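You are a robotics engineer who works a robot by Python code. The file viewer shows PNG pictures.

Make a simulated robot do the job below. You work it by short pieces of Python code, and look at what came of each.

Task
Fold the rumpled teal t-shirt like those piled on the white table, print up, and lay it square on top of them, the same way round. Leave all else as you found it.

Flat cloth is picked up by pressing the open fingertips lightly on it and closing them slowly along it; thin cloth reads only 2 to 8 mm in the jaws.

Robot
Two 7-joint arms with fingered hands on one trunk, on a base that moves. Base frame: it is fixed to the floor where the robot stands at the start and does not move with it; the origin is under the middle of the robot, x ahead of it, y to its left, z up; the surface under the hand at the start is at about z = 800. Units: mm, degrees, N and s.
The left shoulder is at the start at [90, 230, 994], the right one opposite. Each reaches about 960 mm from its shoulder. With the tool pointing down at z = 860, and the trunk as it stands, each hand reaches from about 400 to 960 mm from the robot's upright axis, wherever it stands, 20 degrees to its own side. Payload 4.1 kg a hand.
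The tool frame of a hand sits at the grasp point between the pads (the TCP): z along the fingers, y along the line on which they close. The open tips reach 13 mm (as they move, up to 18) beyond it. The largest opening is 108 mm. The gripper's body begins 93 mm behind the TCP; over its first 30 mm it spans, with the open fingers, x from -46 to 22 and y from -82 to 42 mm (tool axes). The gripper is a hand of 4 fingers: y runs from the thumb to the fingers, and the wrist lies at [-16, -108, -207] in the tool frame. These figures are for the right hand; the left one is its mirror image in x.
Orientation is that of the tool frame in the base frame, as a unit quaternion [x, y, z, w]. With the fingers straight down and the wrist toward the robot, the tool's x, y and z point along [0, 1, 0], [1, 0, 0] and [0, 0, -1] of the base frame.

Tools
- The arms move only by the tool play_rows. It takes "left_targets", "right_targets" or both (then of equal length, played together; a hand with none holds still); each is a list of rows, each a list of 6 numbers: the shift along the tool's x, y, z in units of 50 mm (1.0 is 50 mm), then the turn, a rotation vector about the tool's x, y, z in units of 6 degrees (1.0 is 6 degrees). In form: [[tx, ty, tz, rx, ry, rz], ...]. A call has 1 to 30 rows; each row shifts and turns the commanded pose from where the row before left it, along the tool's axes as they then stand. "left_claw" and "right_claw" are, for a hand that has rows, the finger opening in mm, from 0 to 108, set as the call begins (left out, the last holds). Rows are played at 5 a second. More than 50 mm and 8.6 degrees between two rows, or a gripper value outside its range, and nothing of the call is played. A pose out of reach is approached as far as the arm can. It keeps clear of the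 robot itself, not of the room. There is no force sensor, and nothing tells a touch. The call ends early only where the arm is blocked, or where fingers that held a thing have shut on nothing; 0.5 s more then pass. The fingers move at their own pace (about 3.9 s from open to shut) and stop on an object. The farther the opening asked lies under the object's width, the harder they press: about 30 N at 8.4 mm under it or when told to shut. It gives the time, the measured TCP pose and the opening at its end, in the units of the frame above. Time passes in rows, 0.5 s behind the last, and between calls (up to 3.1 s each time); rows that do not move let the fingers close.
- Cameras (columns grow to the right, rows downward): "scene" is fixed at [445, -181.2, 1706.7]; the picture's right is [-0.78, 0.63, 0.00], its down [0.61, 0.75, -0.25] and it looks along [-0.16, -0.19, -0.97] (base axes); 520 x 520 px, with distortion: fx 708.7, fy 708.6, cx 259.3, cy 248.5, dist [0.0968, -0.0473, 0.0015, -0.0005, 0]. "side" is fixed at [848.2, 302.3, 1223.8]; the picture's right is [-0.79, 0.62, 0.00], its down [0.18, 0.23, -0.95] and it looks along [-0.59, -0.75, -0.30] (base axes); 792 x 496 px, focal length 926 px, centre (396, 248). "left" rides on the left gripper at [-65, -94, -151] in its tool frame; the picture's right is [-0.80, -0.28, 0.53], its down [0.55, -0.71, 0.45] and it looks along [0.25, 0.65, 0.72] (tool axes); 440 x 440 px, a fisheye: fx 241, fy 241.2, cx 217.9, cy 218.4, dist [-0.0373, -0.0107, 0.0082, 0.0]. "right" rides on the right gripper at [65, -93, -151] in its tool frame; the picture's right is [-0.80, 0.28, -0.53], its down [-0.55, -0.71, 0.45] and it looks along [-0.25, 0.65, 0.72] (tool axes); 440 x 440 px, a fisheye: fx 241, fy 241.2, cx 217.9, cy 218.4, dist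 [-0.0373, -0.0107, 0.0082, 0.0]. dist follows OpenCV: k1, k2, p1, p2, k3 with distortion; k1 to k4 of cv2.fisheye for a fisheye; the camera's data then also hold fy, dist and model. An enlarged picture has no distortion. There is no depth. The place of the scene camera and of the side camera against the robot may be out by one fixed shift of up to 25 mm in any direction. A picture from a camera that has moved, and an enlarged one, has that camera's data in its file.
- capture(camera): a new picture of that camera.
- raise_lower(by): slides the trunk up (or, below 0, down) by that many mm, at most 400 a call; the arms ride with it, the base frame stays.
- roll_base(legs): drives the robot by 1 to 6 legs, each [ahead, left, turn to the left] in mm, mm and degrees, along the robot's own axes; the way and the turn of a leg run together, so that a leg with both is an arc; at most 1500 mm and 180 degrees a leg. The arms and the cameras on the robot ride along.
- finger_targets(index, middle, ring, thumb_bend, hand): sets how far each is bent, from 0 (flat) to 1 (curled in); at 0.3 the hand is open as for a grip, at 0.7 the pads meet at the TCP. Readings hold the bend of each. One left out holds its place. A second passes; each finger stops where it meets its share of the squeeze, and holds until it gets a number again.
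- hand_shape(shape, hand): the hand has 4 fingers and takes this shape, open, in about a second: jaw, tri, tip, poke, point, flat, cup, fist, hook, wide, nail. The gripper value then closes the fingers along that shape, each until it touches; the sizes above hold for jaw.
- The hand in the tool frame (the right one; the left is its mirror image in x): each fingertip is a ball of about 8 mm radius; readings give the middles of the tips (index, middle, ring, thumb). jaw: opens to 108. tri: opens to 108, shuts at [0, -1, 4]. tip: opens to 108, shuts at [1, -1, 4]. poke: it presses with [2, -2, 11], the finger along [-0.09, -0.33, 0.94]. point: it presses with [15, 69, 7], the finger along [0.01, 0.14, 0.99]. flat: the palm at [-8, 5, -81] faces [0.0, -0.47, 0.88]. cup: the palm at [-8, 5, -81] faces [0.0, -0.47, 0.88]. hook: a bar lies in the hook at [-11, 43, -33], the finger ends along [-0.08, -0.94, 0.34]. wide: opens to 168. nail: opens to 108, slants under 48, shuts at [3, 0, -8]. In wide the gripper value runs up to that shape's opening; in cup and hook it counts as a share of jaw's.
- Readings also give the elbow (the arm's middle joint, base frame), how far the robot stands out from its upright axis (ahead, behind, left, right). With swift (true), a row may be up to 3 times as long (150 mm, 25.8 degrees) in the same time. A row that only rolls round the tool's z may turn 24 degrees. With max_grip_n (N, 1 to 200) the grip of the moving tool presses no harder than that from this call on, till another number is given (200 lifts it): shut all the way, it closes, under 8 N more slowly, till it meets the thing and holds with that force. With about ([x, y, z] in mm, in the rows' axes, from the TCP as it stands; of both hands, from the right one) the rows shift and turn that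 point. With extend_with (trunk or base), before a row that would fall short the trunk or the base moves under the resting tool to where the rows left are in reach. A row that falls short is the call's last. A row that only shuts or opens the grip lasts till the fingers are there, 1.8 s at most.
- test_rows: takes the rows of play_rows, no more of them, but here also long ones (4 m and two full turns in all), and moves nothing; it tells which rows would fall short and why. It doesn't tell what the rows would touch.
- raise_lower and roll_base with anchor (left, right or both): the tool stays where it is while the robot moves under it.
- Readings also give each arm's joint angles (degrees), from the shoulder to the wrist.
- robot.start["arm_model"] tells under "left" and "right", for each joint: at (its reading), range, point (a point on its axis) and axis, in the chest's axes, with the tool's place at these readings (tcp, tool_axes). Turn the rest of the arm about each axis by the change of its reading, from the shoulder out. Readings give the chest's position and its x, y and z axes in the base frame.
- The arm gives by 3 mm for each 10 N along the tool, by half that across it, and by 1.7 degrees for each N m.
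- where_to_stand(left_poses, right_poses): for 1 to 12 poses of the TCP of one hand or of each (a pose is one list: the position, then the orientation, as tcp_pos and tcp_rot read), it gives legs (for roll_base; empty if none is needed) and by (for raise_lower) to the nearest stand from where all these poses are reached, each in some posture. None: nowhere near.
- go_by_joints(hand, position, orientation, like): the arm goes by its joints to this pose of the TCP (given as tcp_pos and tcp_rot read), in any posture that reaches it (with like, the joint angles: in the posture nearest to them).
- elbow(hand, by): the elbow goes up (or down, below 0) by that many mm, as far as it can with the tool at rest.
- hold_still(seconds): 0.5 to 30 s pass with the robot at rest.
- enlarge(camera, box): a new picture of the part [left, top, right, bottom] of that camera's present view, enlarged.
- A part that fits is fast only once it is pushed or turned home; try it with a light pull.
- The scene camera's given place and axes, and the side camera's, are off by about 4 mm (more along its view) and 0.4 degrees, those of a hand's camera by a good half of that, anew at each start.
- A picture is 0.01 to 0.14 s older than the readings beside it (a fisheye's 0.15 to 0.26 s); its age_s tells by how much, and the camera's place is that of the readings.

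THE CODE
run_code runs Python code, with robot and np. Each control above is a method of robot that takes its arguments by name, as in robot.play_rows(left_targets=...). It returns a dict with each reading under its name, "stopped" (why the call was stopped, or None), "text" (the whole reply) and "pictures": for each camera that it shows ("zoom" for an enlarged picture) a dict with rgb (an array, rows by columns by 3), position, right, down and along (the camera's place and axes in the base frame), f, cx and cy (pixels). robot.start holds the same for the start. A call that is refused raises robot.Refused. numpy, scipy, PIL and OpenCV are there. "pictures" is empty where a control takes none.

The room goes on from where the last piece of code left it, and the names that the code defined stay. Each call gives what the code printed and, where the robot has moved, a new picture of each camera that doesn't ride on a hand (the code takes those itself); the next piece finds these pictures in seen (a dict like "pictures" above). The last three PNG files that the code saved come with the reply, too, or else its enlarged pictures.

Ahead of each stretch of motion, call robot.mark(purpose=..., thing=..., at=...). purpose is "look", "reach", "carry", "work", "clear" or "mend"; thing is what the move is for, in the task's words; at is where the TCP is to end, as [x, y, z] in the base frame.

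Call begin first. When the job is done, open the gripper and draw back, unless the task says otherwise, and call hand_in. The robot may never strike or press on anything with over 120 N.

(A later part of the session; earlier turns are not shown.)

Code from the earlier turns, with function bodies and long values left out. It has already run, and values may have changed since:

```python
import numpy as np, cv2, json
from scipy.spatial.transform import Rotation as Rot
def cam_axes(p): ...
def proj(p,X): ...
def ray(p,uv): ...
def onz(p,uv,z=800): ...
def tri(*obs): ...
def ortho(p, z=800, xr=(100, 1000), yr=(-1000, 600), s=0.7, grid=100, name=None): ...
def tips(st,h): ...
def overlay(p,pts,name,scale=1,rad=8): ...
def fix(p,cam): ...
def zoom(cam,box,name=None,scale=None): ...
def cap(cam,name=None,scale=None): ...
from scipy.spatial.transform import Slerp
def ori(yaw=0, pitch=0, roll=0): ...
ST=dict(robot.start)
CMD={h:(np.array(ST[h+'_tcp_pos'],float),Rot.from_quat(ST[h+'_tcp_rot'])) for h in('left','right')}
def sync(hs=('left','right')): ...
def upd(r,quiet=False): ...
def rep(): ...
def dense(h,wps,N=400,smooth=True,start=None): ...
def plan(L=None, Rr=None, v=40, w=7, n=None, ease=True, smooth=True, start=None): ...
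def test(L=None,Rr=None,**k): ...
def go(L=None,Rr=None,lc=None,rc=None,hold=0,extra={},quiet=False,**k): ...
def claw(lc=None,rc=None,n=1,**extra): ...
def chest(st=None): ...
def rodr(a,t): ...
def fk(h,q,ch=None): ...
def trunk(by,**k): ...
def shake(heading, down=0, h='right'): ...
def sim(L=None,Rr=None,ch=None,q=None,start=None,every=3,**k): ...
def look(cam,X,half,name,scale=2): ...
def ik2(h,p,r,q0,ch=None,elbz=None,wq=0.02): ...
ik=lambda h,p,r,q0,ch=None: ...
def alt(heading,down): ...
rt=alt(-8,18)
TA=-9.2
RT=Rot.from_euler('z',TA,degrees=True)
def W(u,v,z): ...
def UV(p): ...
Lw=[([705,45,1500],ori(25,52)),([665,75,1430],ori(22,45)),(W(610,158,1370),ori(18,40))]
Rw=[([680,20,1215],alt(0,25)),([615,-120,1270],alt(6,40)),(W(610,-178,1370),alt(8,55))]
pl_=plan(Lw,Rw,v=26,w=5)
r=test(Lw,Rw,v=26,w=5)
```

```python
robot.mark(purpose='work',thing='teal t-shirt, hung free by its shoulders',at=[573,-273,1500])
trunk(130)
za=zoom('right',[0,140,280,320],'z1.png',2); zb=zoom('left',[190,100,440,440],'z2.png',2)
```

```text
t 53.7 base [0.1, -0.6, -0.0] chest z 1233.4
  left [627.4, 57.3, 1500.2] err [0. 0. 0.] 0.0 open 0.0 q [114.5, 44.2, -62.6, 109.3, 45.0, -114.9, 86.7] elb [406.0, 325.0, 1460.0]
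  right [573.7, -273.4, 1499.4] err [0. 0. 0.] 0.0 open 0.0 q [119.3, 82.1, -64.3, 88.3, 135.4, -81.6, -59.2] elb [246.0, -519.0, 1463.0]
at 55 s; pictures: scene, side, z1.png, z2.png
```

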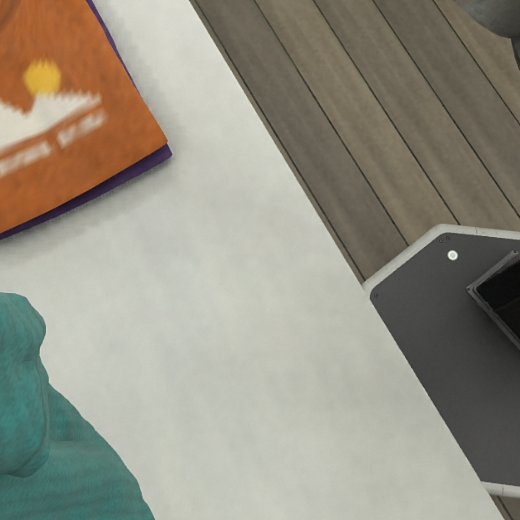

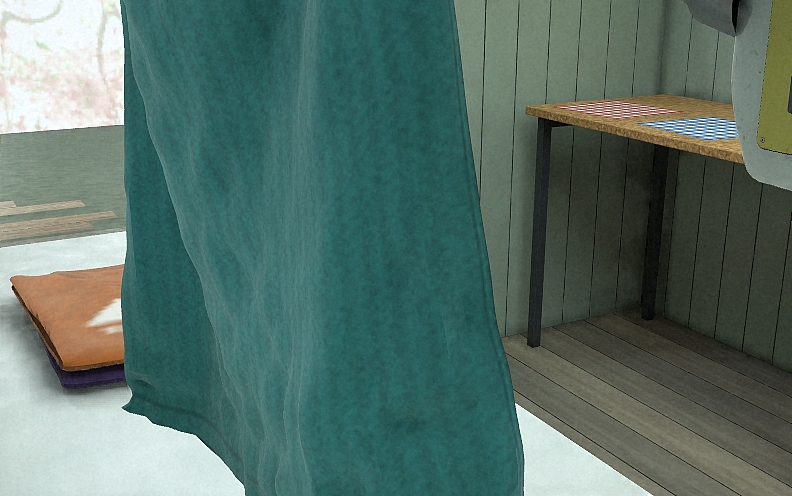

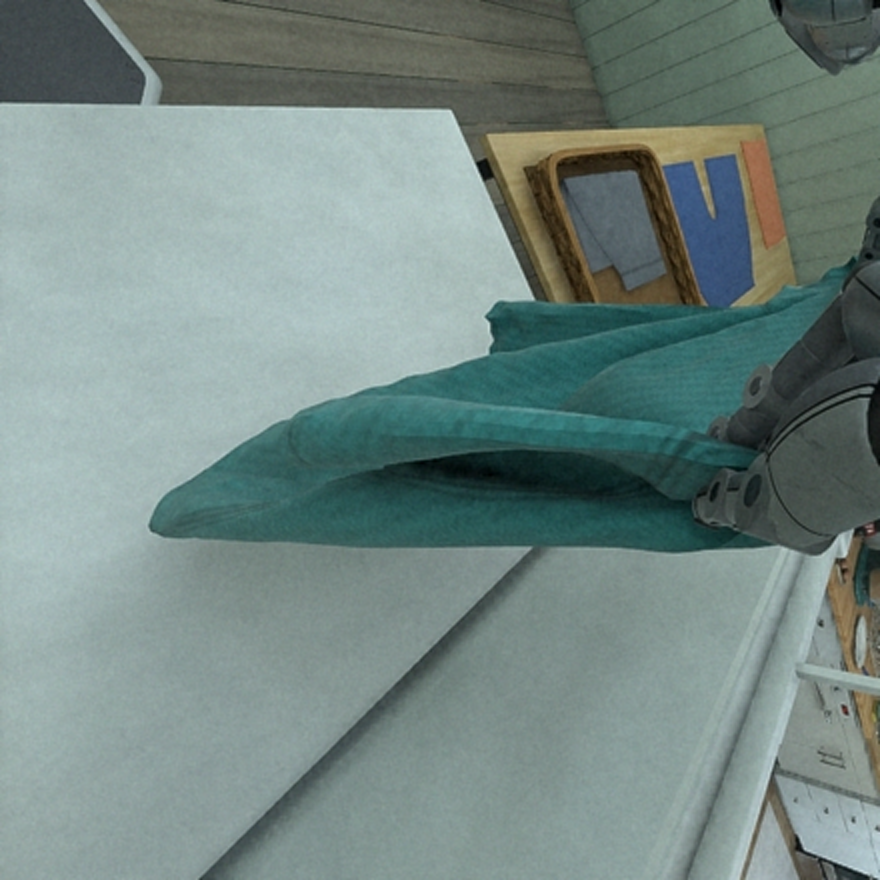

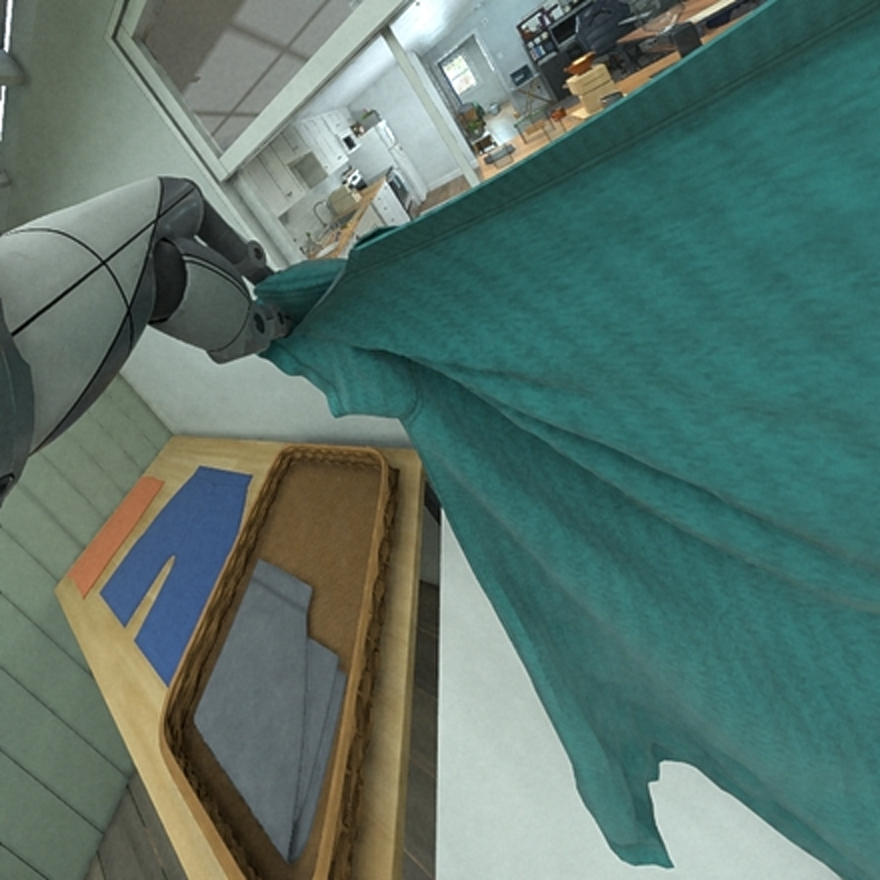

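```python
rl=shake(-120,20,'left'); rr=alt(50,55)
def mid(a,b,t=0.5): return Slerp([0,1],Rot.concatenate([a,b]))(t)
Lw=[([650,130,1380],mid(CMD['left'][1],rl)),([650,145,1225],rl)]
Rw=[([565,-140,1505],mid(CMD['right'][1],rr)),([555,0,1500],rr)]
pl_=plan(Lw,Rw,v=30,w=6)
print(np.linalg.norm(pl_['left']['P']-pl_['right']['P'],axis=1))
sim(Lw,Rw,v=30,w=6,every=4); r=test(Lw,Rw,v=30,w=6)
```

```text
[334.1 332.1 329.8 327.5 325.1 322.4 319.3 315.7 311.7 307.3 304.  302.  301.6 302.6 305.3 309.5 315.4 321.7 325.1]
left 3 [ 639.4   92.7 1459.4] q [ 103.   53.  -51.  115.   54. -102.   87.] e 0.0 elb [ 405.  401. 1405.] wr [ 440.  108. 1581.]
left 7 [ 649.1  123.9 1402.8] q [ 86.  61. -38. 116.  67. -83.  82.] e 0.0 elb [ 384.  472. 1331.] wr [ 488.  222. 1541.]
left 11 [ 650.   136.6 1339.6] q [ 70.  62. -27. 112.  85. -68.  69.] e 0.0 elb [ 365.  506. 1256.] wr [ 547.  305. 1466.]
left 15 [ 650.   143.8 1268.3] q [ 57.  56. -18. 102. 106. -65.  50.] e 0.0 elb [ 362.  500. 1174.] wr [ 617.  358. 1356.]
left 18 [ 650.  145. 1225.] q [ 52.  49. -14.  93. 117. -70.  39.] e 0.0 elb [ 367.  478. 1129.] wr [ 656.  372. 1281.]
right 3 [ 570.6 -224.6 1502.7] q [119.  78. -63.  87. 139. -82. -63.] e 0.0 elb [ 272. -500. 1469.] wr [ 499. -358. 1682.]
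right 7 [ 566.6 -163.3 1504.8] q [119.  71. -61.  84. 142. -82. -67.] e 0.0 elb [ 301. -471. 1477.] wr [ 518. -307. 1684.]
right 11 [ 562.3 -100.7 1504.6] q [118.  64. -59.  81. 145. -83. -71.] e 0.0 elb [ 332. -434. 1483.] wr [ 538. -250. 1683.]
right 15 [ 557.7  -36.6 1502.3] q [119.  56. -57.  76. 146. -85. -76.] e 0.0 elb [ 361. -387. 1487.] wr [ 559. -188. 1681.]
right 18 [ 555.   -0. 1500.] q [119.  50. -56.  73. 147. -86. -79.] e 0.0 elb [ 376. -357. 1489.] wr [ 570. -150. 1679.]
19 rows: every row is in reach
left fingertips at the last pose, as now bent (base frame): [[651.0, 134.0, 1236.0], [646.0, 153.0, 1214.0], [652.0, 155.0, 1200.0], [643.0, 147.0, 1227.0]]
right fingertips at the last pose, as now bent (base frame): [[550.0, -2.0, 1490.0], [562.0, 9.0, 1501.0], [570.0, 18.0, 1516.0], [563.0, -4.0, 1496.0]]
at 55 s; pictures: scene, side
```

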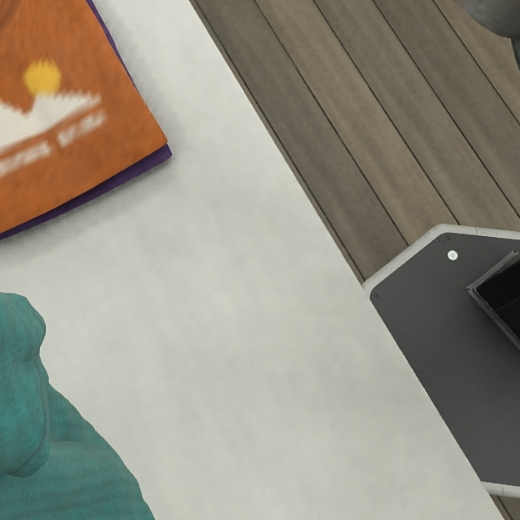

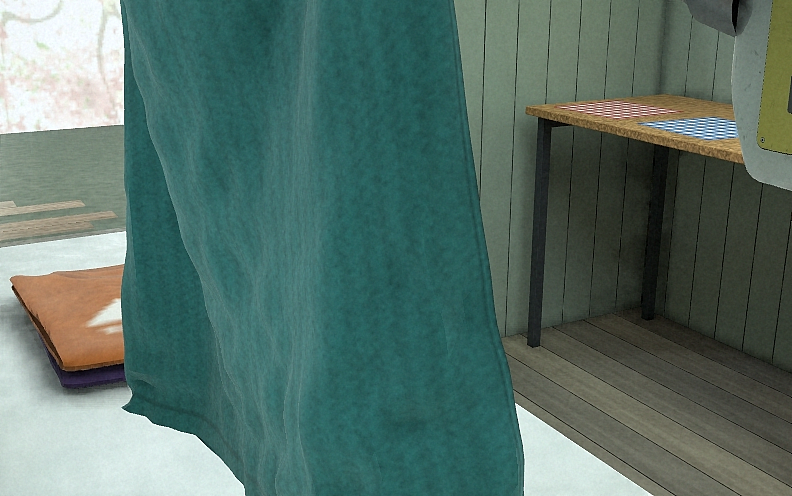

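```python
robot.mark(purpose='mend',thing='left sleeve bunched in the first grip: let it fall out',at=[650,145,1225])
go(Lw,Rw,v=30,w=6)
claw(lc=60,n=12)
pl=cap('left','left.png',2); pr=cap('right','right.png',2)
```

```text
t 59.0 base [0.1, -0.6, -0.0] chest z 1233.1
  left [648.3, 149.0, 1226.3] err [-1.7  4.   1.3] 0.4 open 0.0 q [55.5, 57.2, -24.3, 93.4, 126.4, -62.4, 34.4] elb [353.0, 506.0, 1171.0]
  right [555.4, 3.4, 1499.3] err [ 0.4  3.4 -0.7] 0.3 open 0.0 q [117.2, 49.7, -52.1, 73.8, 144.1, -86.9, -76.3] elb [380.0, -356.0, 1481.0]
t 64.0 base [0.1, -0.6, -0.0] chest z 1233.1
  left [648.8, 146.3, 1225.6] err [-1.2  1.3  0.6] 0.4 open 60.1 q [55.6, 57.0, -24.5, 93.5, 126.1, -62.2, 34.6] elb [354.0, 505.0, 1171.0]
  right [555.9, 2.8, 1500.1] err [0.9 2.8 0.1] 0.1 open 0.0 q [117.2, 49.7, -52.0, 73.6, 144.1, -86.9, -76.4] elb [380.0, -356.0, 1482.0]
at 66 s; pictures: scene, side, left.png, right.png
```

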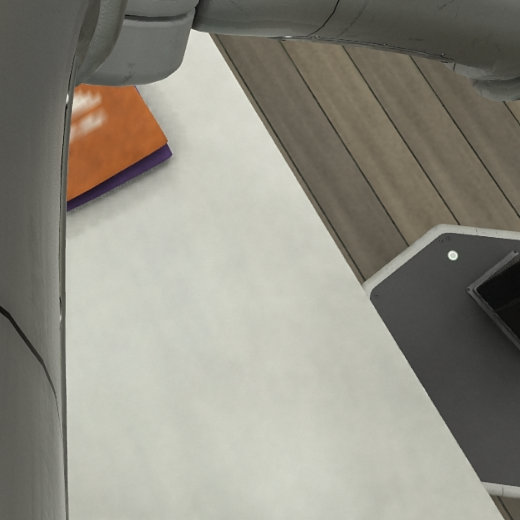

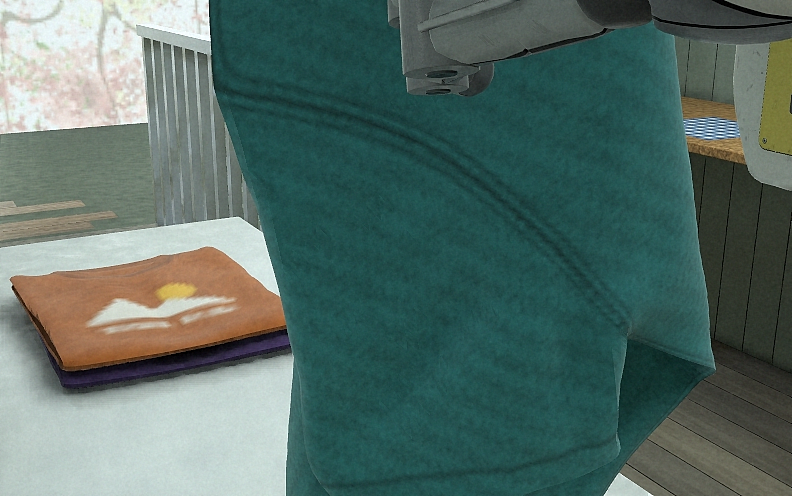

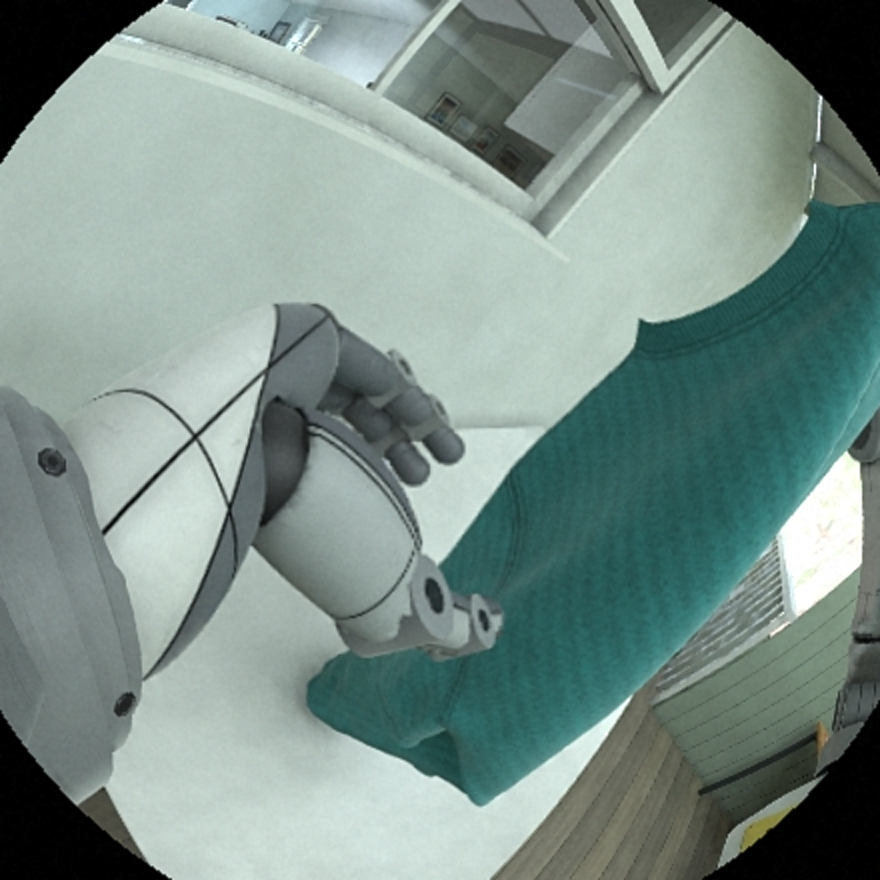

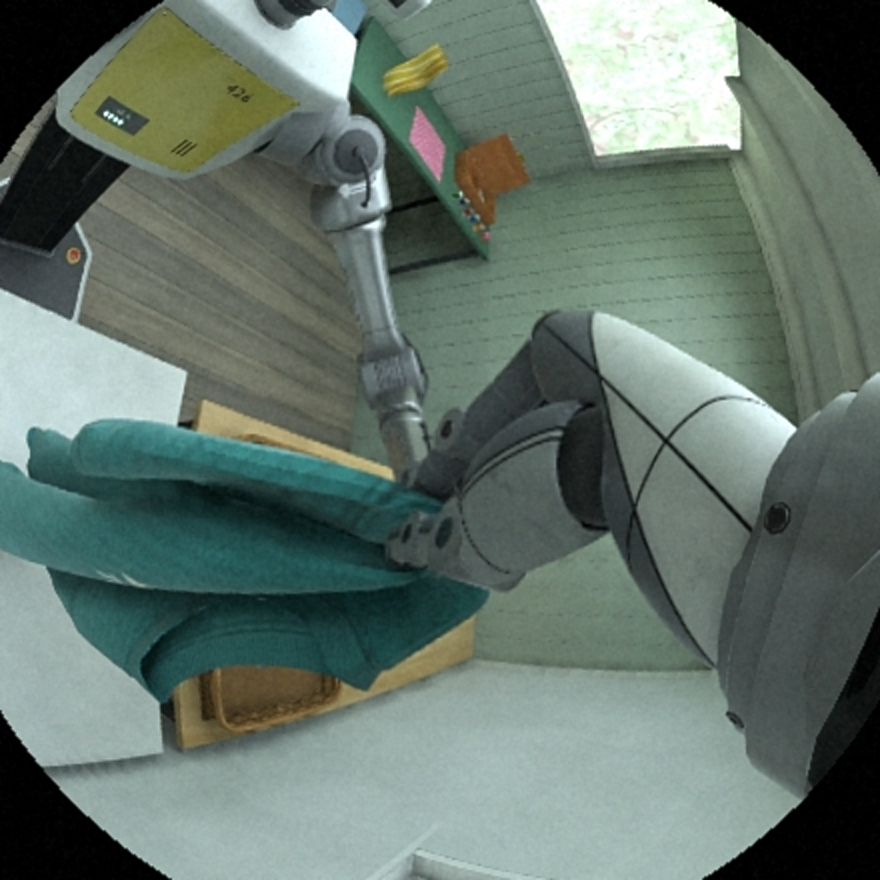

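```python
zs=cap('side'); za=zoom('left',[200,140,350,400],'z1.png',2)
E,e=tri((zs,(218,95)),(pl,(514,468))); print('edge',E,e)
A_,e=tri((zs,(628,328)),(pl,(447,725))); print('armpit',A_,e)
print('neck',tri((pl,(640,320)),(pr,(165,700))))
print('neck2',tri((pl,(812,203)),(pr,(368,690))))
print('side corner',tri((zs,(715,370)),(pl,(482,805))))
print('cuff',tri((zs,(618,455)),(pl,(405,745))))
```

```text
edge [ 669.5  -46.3 1174.6] [2.677475306847352, 2.677475306847202]
armpit [ 554.4   91.3 1080.5] [2.5207453719456057, 2.5207453719456514]
neck (array([ 674.9,  -25.3, 1327.9]), [0.7592828822909959, 0.7592828822909167])
neck2 (array([ 636.8,   15.3, 1461. ]), [2.1406513552080044, 2.1406513552079347])
side corner (array([ 472.6,   84.8, 1034.6]), [1.6718252002752685, 1.6718252002751814])
cuff (array([ 550.3,   87.4, 1017.2]), [3.353160282726317, 3.3531602827262312])
at 66 s; pictures: z1.png
```

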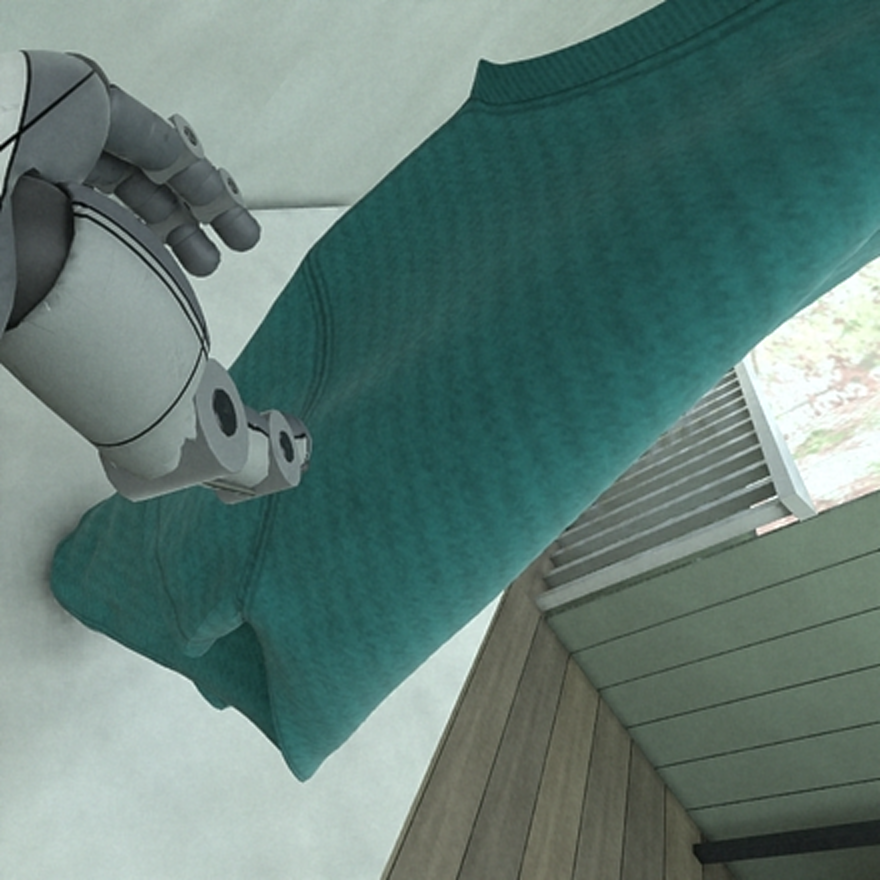

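```python
rl=shake(10,25,'right'); rr=alt(-70,55)
Lw=[([620,165,1255],ori(-55,5)),([545,30,1270],mid(ori(-70,0),rl,.6)),([490,-130,1270],rl)]
Rw=[([615,-75,1535],alt(10,55)),([680,-145,1548],alt(-30,55)),([730,-200,1550],rr)]
sim(Lw,Rw,v=30,w=6,every=4); r=test(Lw,Rw,v=30,w=6)
```

```text
left 3 [ 647.5  157.  1233.4] q [ 62.  58. -27.  93. 119. -69.  26.] e 0.0 elb [ 369.  501. 1204.] wr [ 654.  365. 1340.]
left 7 [ 638.4  163.6 1243.3] q [ 68.  60. -30.  99. 110. -74.  18.] e 0.0 elb [ 373.  501. 1240.] wr [ 627.  335. 1402.]
left 11 [ 624.5  165.  1252.5] q [ 73.  62. -34. 109.  99. -77.  13.] e 0.0 elb [ 371.  502. 1269.] wr [ 578.  291. 1444.]
left 15 [ 596.2  133.2 1262.5] q [ 76.  62. -36. 123.  86. -77.  11.] e 0.0 elb [ 375.  497. 1282.] wr [ 504.  229. 1455.]
left 19 [ 549.4   39.9 1269.9] q [ 84.  53. -45. 136.  67. -82.  15.] e 0.0 elb [ 420.  434. 1300.] wr [ 413.  121. 1442.]
left 23 [ 514.7  -48.9 1270. ] q [ 92.  38. -58. 140.  46. -92.  22.] e 0.0 elb [ 460.  335. 1316.] wr [ 341.   28. 1407.]
left 27 [ 490. -130. 1270.] q [100.  25. -70. 135.  32. -98.  24.] e 0.0 elb [ 470.  234. 1335.] wr [ 293.  -55. 1372.]
right 3 [ 565.3  -14.9 1510.8] q [119.  53. -55.  77. 141. -82. -69.] e 0.0 elb [ 368. -371. 1489.] wr [ 553. -165. 1690.]
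right 7 [ 584.2  -38.6 1522.5] q [121.  57. -59.  79. 135. -78. -60.] e 0.0 elb [ 350. -386. 1500.] wr [ 538. -183. 1701.]
right 11 [ 607.9  -66.6 1532.5] q [124.  59. -64.  79. 129. -75. -51.] e 0.0 elb [ 336. -394. 1510.] wr [ 531. -197. 1711.]
right 15 [ 638.5 -100.9 1541.4] q [128.  60. -72.  81. 119. -73. -36.] e 0.0 elb [ 321. -394. 1524.] wr [ 523. -198. 1720.]
right 19 [ 676.2 -140.9 1547.7] q [132.  58. -81.  78. 107. -73. -19.] e 0.0 elb [ 316. -378. 1538.] wr [ 533. -188. 1727.]
right 23 [ 707.2 -174.8 1549.5] q [135.  52. -90.  71.  97. -78.  -2.] e 0.0 elb [ 323. -341. 1550.] wr [ 557. -161. 1728.]
right 27 [ 730. -200. 1550.] q [135.  44. -96.  60.  92. -84.   7.] e 0.0 elb [ 341. -291. 1551.] wr [ 592. -138. 1729.]
28 rows: every row is in reach
left fingertips at the last pose, as now bent (base frame): [[496.0, -166.0, 1261.0], [504.0, -165.0, 1278.0], [507.0, -164.0, 1296.0], [487.0, -91.0, 1273.0]]
right fingertips at the last pose, as now bent (base frame): [[731.0, -195.0, 1540.0], [734.0, -211.0, 1552.0], [732.0, -222.0, 1567.0], [722.0, -205.0, 1546.0]]
at 66 s; pictures: scene, side
```

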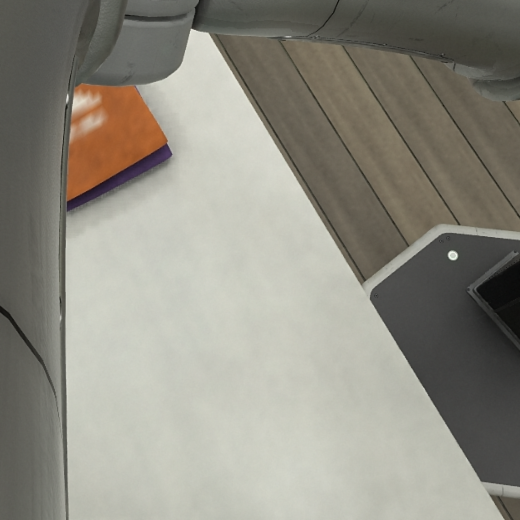

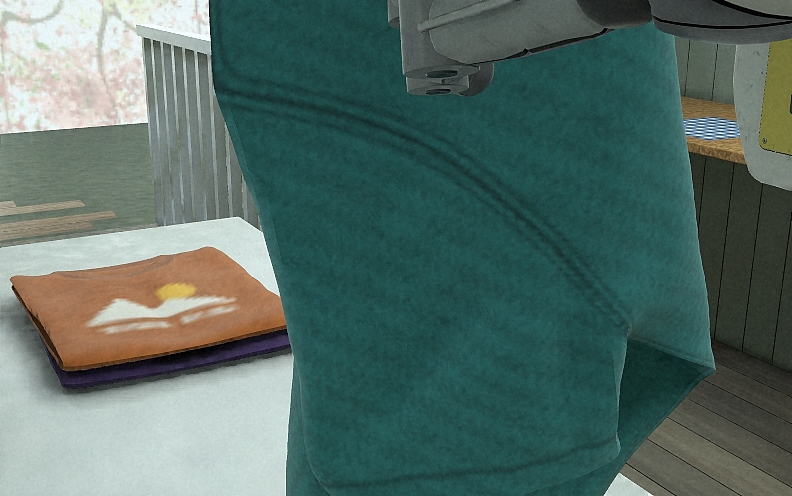

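```python
Lw=[([610,150,1255],ori(-55,5)),([525,-30,1275],mid(ori(-70,0),rl,.6)),([500,-235,1280],rl)]
r=test(Lw,Rw,v=30,w=6)
if 'every row' in r['text']:
    robot.mark(purpose='reach',thing='free shoulder of the teal t-shirt',at=[655,-270,1245])
    go(Lw,Rw,v=30,w=6,lc=50,hold=2)
    pl=cap('left','left.png',2); pr=cap('right','right.png',2); zs=cap('side')
```

```text
28 rows: every row is in reach
left fingertips at the last pose, as now bent (base frame): [[506.0, -271.0, 1271.0], [513.0, -270.0, 1288.0], [517.0, -269.0, 1305.0], [497.0, -196.0, 1283.0]]
right fingertips at the last pose, as now bent (base frame): [[731.0, -195.0, 1541.0], [734.0, -211.0, 1552.0], [732.0, -222.0, 1568.0], [722.0, -205.0, 1547.0]]
t 72.8 base [0.1, -0.6, -0.0] chest z 1234.3
  left [499.7, -233.6, 1281.0] err [-0.3  1.4  1. ] 0.3 open 50.2 q [108.0, 14.5, -72.5, 118.8, 34.3, -92.5, 26.0] elb [450.0, 148.0, 1369.0]
  right [729.7, -200.8, 1551.0] err [-0.3 -0.8  1. ] 0.2 open 0.0 q [135.7, 44.3, -96.0, 60.1, 91.4, -84.8, 7.7] elb [336.0, -294.0, 1554.0]
at 76 s; pictures: scene, side, left.png, right.png
```

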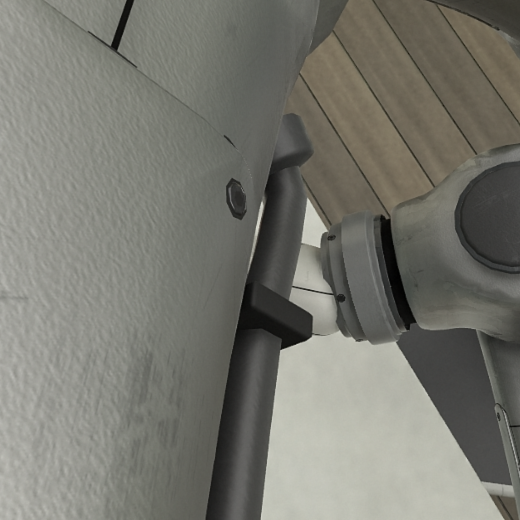

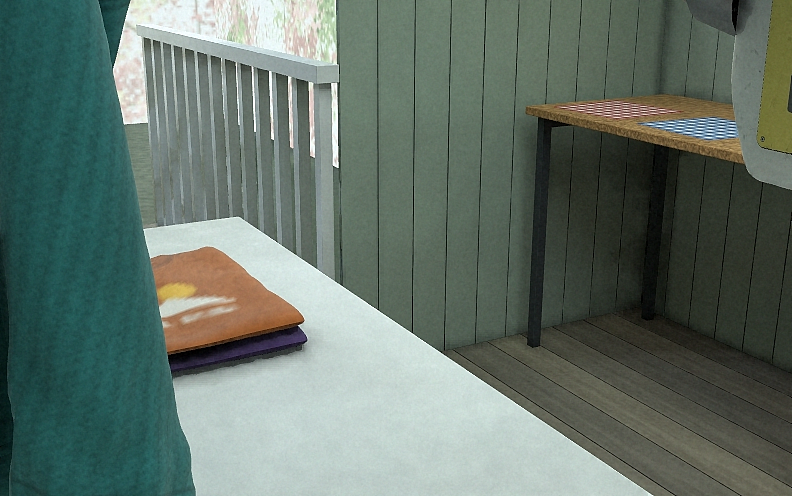

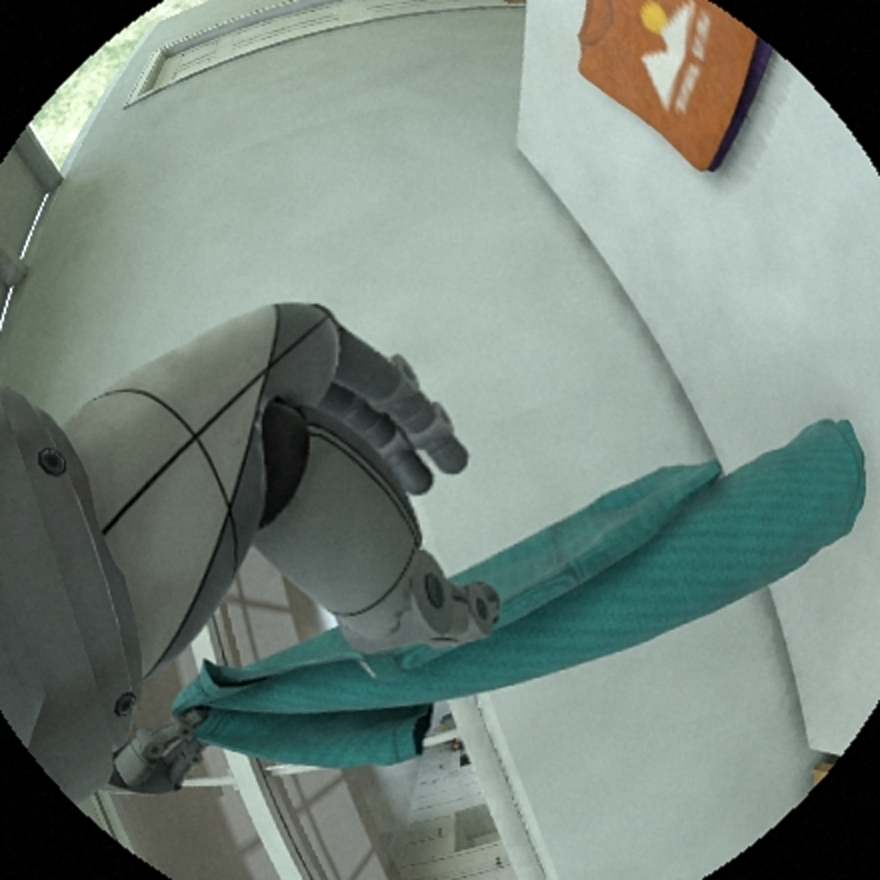

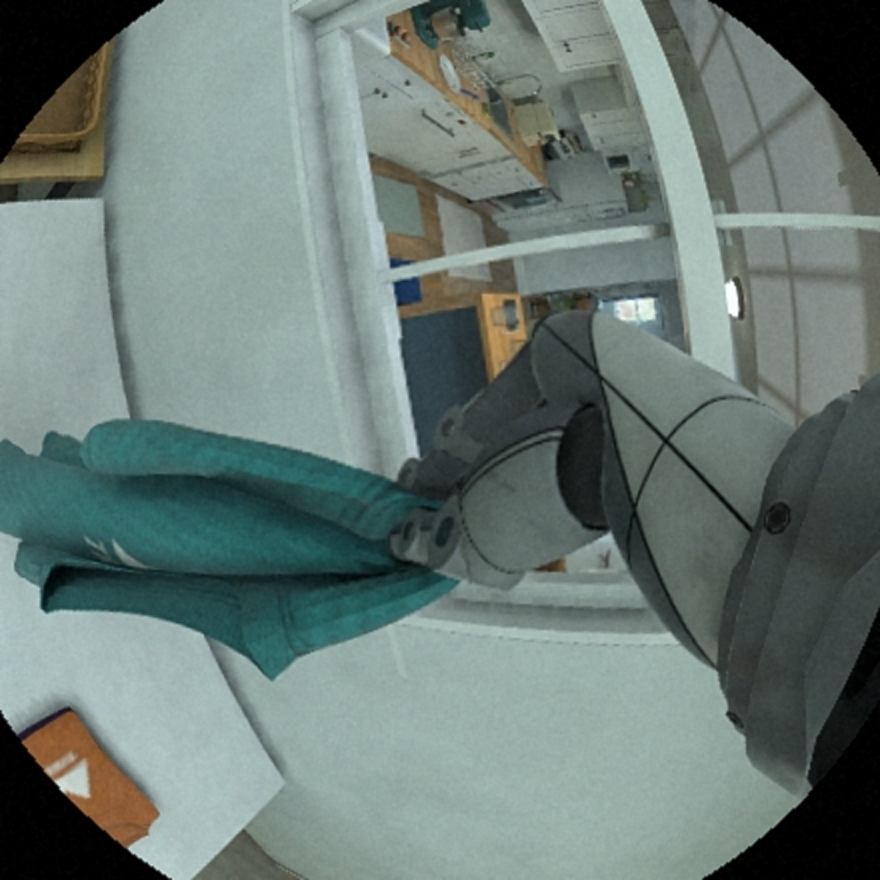

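```python
za=zoom('left',[170,210,370,370],'z1.png',2); zb=zoom('right',[0,230,160,350],'z2.png',2)
pl2=cap('left','left.png',2)
print(np.abs(pl2['rgb'].astype(int)-pl['rgb']).mean())
```

```text
2.439557076446281
at 77 s; pictures: z1.png, z2.png, left.png
```

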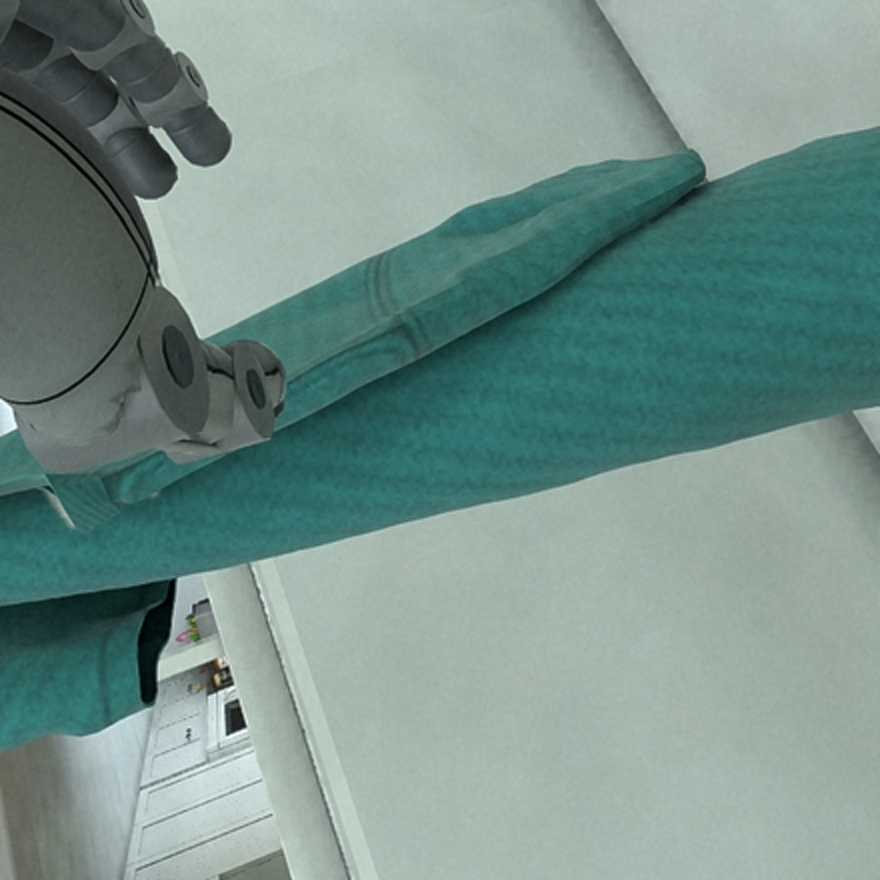

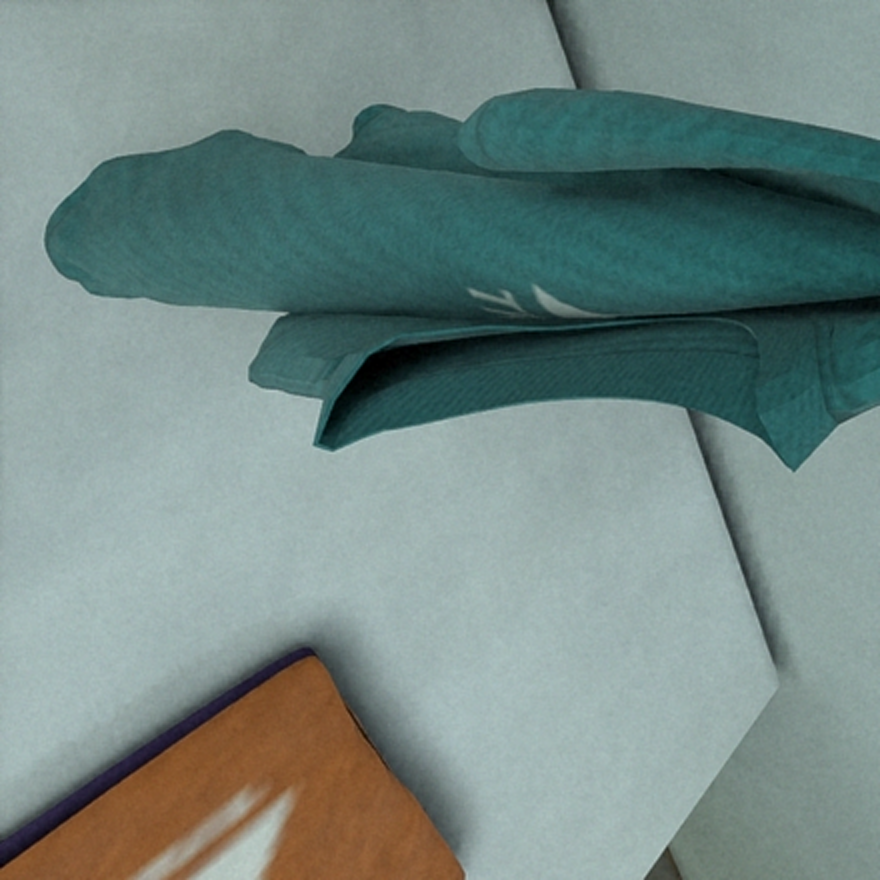

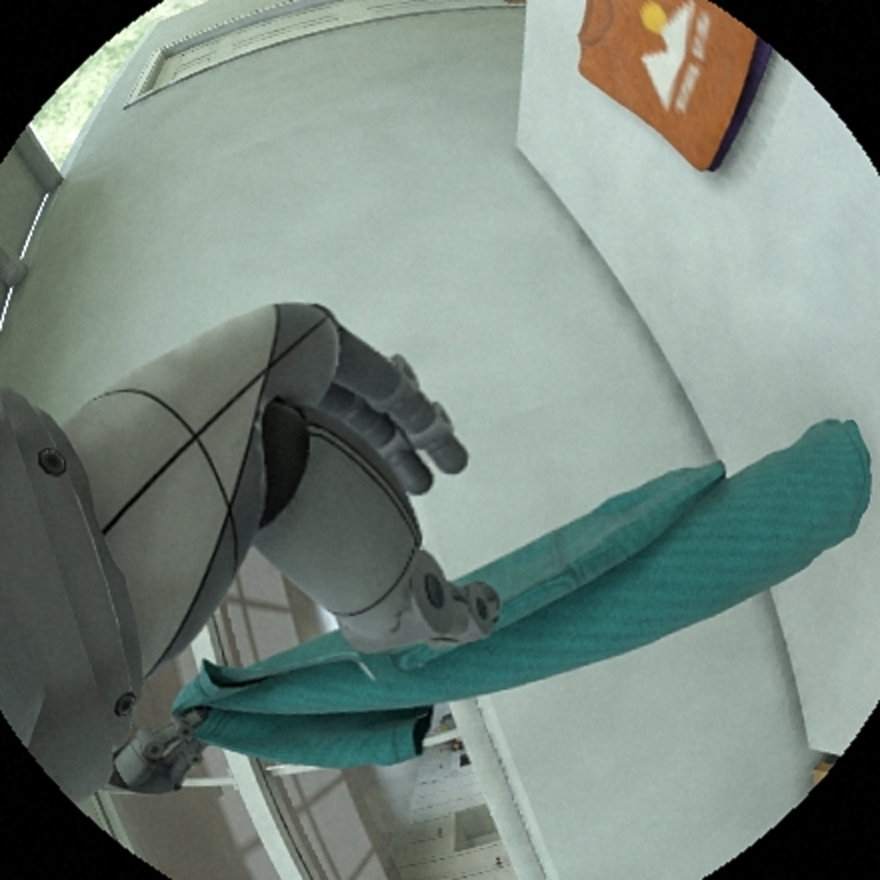

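```python
print('neck',tri((za,(78,528)),(zb,(318,445))))
print('seam',tri((za,(415,350)),(zb,(250,375))))
print('neck2',tri((pl2,(206,660)),(zb,(793,468))))
zc=zoom('left',[240,255,310,325],'z1.png',2); zd=zoom('right',[0,262,45,312],'z2.png',2)
for uv in((415,358),(400,315),(380,258),(380,375),(450,560),(530,490)):
    d=ray(za,uv); o=za['position']; print(uv,[ (o+d*(x-o[0])/d[0]).round() for x in(600,620,640,660,700)])
print(pl2['position'],pr['position'])
```

```text
neck (array([ 619.7, -203.3, 1346.7]), [8.439908352894061, 8.439908352894221])
seam (array([ 630.5, -218. , 1203.7]), [3.8177197794526974, 3.817719779452599])
neck2 (array([ 669.3, -244.9, 1489.4]), [0.03498966041310183, 0.03498966041325264])
(415, 358) [array([ 600., -207., 1212.]), array([ 620., -210., 1207.]), array([ 640., -213., 1202.]), array([ 660., -216., 1196.]), array([ 700., -221., 1186.])]
(400, 315) [array([ 600., -223., 1210.]), array([ 620., -227., 1205.]), array([ 640., -230., 1200.]), array([ 660., -234., 1194.]), array([ 700., -242., 1183.])]
(380, 258) [array([ 600., -245., 1208.]), array([ 620., -250., 1202.]), array([ 640., -256., 1197.]), array([ 660., -261., 1191.]), array([ 700., -272., 1180.])]
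(380, 375) [array([ 600., -206., 1226.]), array([ 620., -209., 1222.]), array([ 640., -211., 1218.]), array([ 660., -214., 1213.]), array([ 700., -219., 1205.])]
(450, 560) [array([ 600., -149., 1230.]), array([ 620., -147., 1226.]), array([ 640., -146., 1222.]), array([ 660., -144., 1218.]), array([ 700., -141., 1210.])]
(530, 490) [array([ 600., -159., 1197.]), array([ 620., -158., 1190.]), array([ 640., -157., 1184.]), array([ 660., -156., 1178.]), array([ 700., -154., 1165.])]
[ 320.7 -170.1 1286.1] [ 593.4 -101.3 1637.1]
at 77 s; pictures: z1.png, z2.png
```

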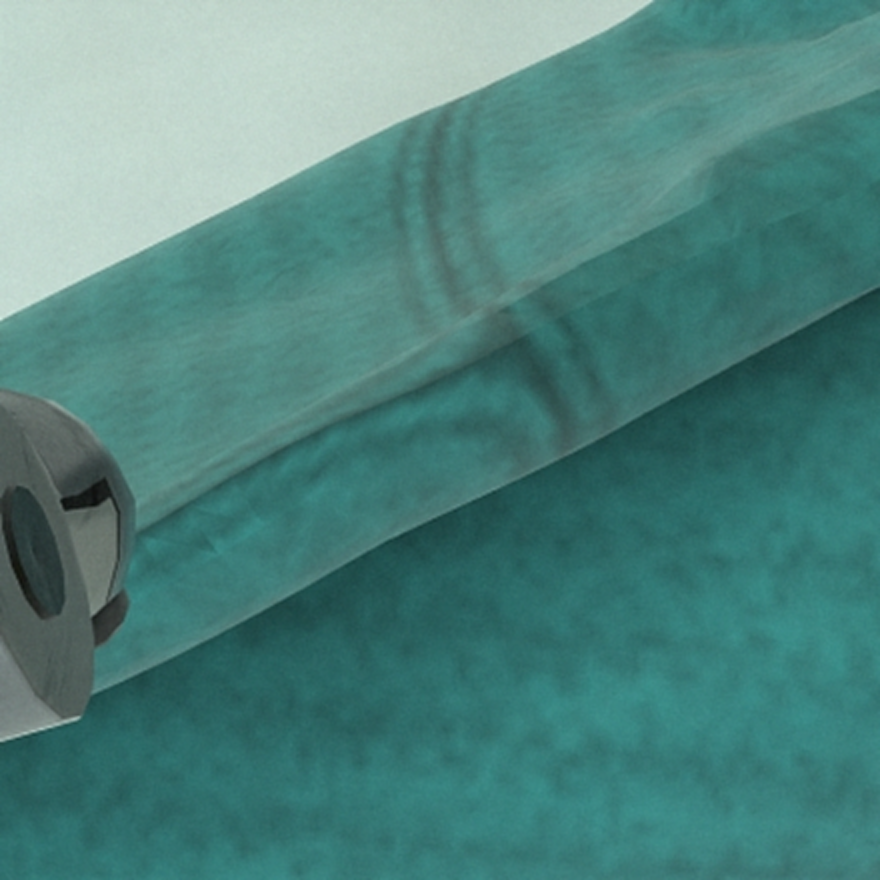

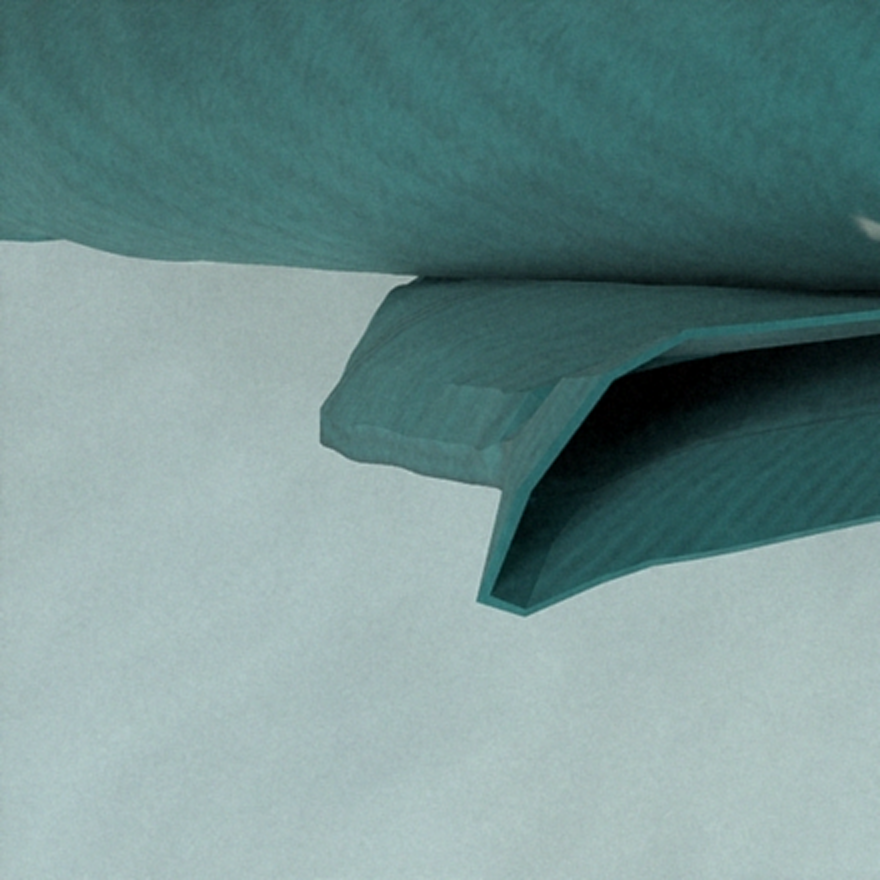

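```python
for uv in((490,315),(560,455),(300,440),(300,585)):
    d=ray(zc,uv); o=zc['position']
    print(uv,[((o+d*(x-o[0])/d[0]).round(),proj(zd,o+d*(x-o[0])/d[0]).round()) for x in(620,630,640,650,660)])
print('cuff tip',tri((za,(700,165)),(zd,(325,430))))
for uv in((45,488),(78,528)):
    for u2 in((480,598),(527,612)): print(uv,u2,tri((za,uv),(zd,u2)))
# body's nearest fold: tangent rays from above
for uv in((200,262),(420,275),(700,290)):
    print(uv,[onz(zd,uv,z).round() for z in(1300,1230,1100,950)])
```

```text
(490, 315) [(array([ 620., -227., 1207.]), array([263., 497.])), (array([ 630., -229., 1205.]), array([347., 457.])), (array([ 640., -230., 1202.]), array([425., 421.])), (array([ 650., -232., 1200.]), array([498., 387.])), (array([ 660., -234., 1197.]), array([565., 356.]))]
(560, 455) [(array([ 620., -210., 1207.]), array([192., 424.])), (array([ 630., -211., 1204.]), array([279., 384.])), (array([ 640., -212., 1202.]), array([359., 347.])), (array([ 650., -214., 1199.]), array([434., 313.])), (array([ 660., -215., 1196.]), array([503., 281.]))]
(300, 440) [(array([ 620., -221., 1234.]), array([285., 497.])), (array([ 630., -222., 1232.]), array([374., 455.])), (array([ 640., -224., 1231.]), array([457., 417.])), (array([ 650., -226., 1229.]), array([533., 381.])), (array([ 660., -227., 1227.]), array([604., 348.]))]
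(300, 585) [(array([ 620., -206., 1241.]), array([234., 437.])), (array([ 630., -207., 1239.]), array([326., 394.])), (array([ 640., -208., 1238.]), array([412., 355.])), (array([ 650., -210., 1236.]), array([491., 318.])), (array([ 660., -211., 1235.]), array([565., 284.]))]
cuff tip (array([ 644. , -257.3, 1045.8]), [8.914731436665239, 8.914731436665413])
(45, 488) (480, 598) (array([ 617.7, -210.4, 1351.3]), [0.7701988721466293, 0.7701988721466076])
(45, 488) (527, 612) (array([ 620. , -212.7, 1352.6]), [1.3411538274319235, 1.3411538274320387])
(78, 528) (480, 598) (array([ 619.2, -202.9, 1346.4]), [8.08197559408614, 8.081975594086167])
(78, 528) (527, 612) (array([ 621.4, -205.1, 1347.8]), [10.284550940360496, 10.284550940360573])
(200, 262) [array([ 624., -167., 1300.]), array([ 630., -181., 1230.]), array([ 642., -206., 1100.]), array([ 656., -235.,  950.])]
(420, 275) [array([ 638., -182., 1300.]), array([ 648., -199., 1230.]), array([ 665., -230., 1100.]), array([ 685., -265.,  950.])]
(700, 290) [array([ 661., -204., 1300.]), array([ 675., -226., 1230.]), array([ 701., -266., 1100.]), array([ 730., -312.,  950.])]
at 77 s; pictures: none, as the robot has not moved
```

```python
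rl=shake(-14,25,'right')
Lw=[([590,-214,1252],rl),([655,-231,1224],rl)]
sim(Lw,None,v=24,every=5); r=test(Lw,None,v=24)
if 'every row' in r['text']:
    go(Lw,None,v=24,lc=40); print(tips(ST,'left'))
    za=zoom('left',[160,190,320,350],'z1.png',2); zb=zoom('right',[0,230,110,340],'z2.png',2)
```

```text
left 4 [ 589.5 -214.  1252.2] q [ 95.  30. -74. 116.  29. -53.   5.] e 0.0 elb [ 473.  271. 1310.] wr [ 440.  -66. 1354.]
left 8 [ 655. -231. 1224.] q [ 92.  26. -76. 103.  29. -43.  -0.] e 0.0 elb [ 476.  255. 1287.] wr [ 506.  -82. 1326.]
9 rows: every row is in reach
left fingertips at the last pose, as now bent (base frame): [[646.0, -261.0, 1215.0], [654.0, -264.0, 1232.0], [657.0, -264.0, 1249.0], [665.0, -198.0, 1227.0]]
t 79.4 base [0.1, -0.6, -0.0] chest z 1234.0
  left [653.7, -229.1, 1225.1] err [-1.3  1.9  1.1] 0.4 open 39.2 q [92.5, 26.8, -75.6, 104.6, 29.6, -44.3, -0.5] elb [474.0, 258.0, 1289.0]
  right [729.5, -200.5, 1551.1] err [-0.5 -0.5  1.1] 0.2 open 0.0 q [135.8, 44.4, -96.0, 60.2, 91.4, -84.9, 7.8] elb [335.0, -293.9, 1554.0]
[[ 647.4 -255.4 1215.9]
 [ 655.5 -258.3 1232.9]
 [ 657.1 -260.1 1250.4]
 [ 663.7 -203.3 1225.5]]
at 81 s; pictures: scene, side, z1.png, z2.png
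```

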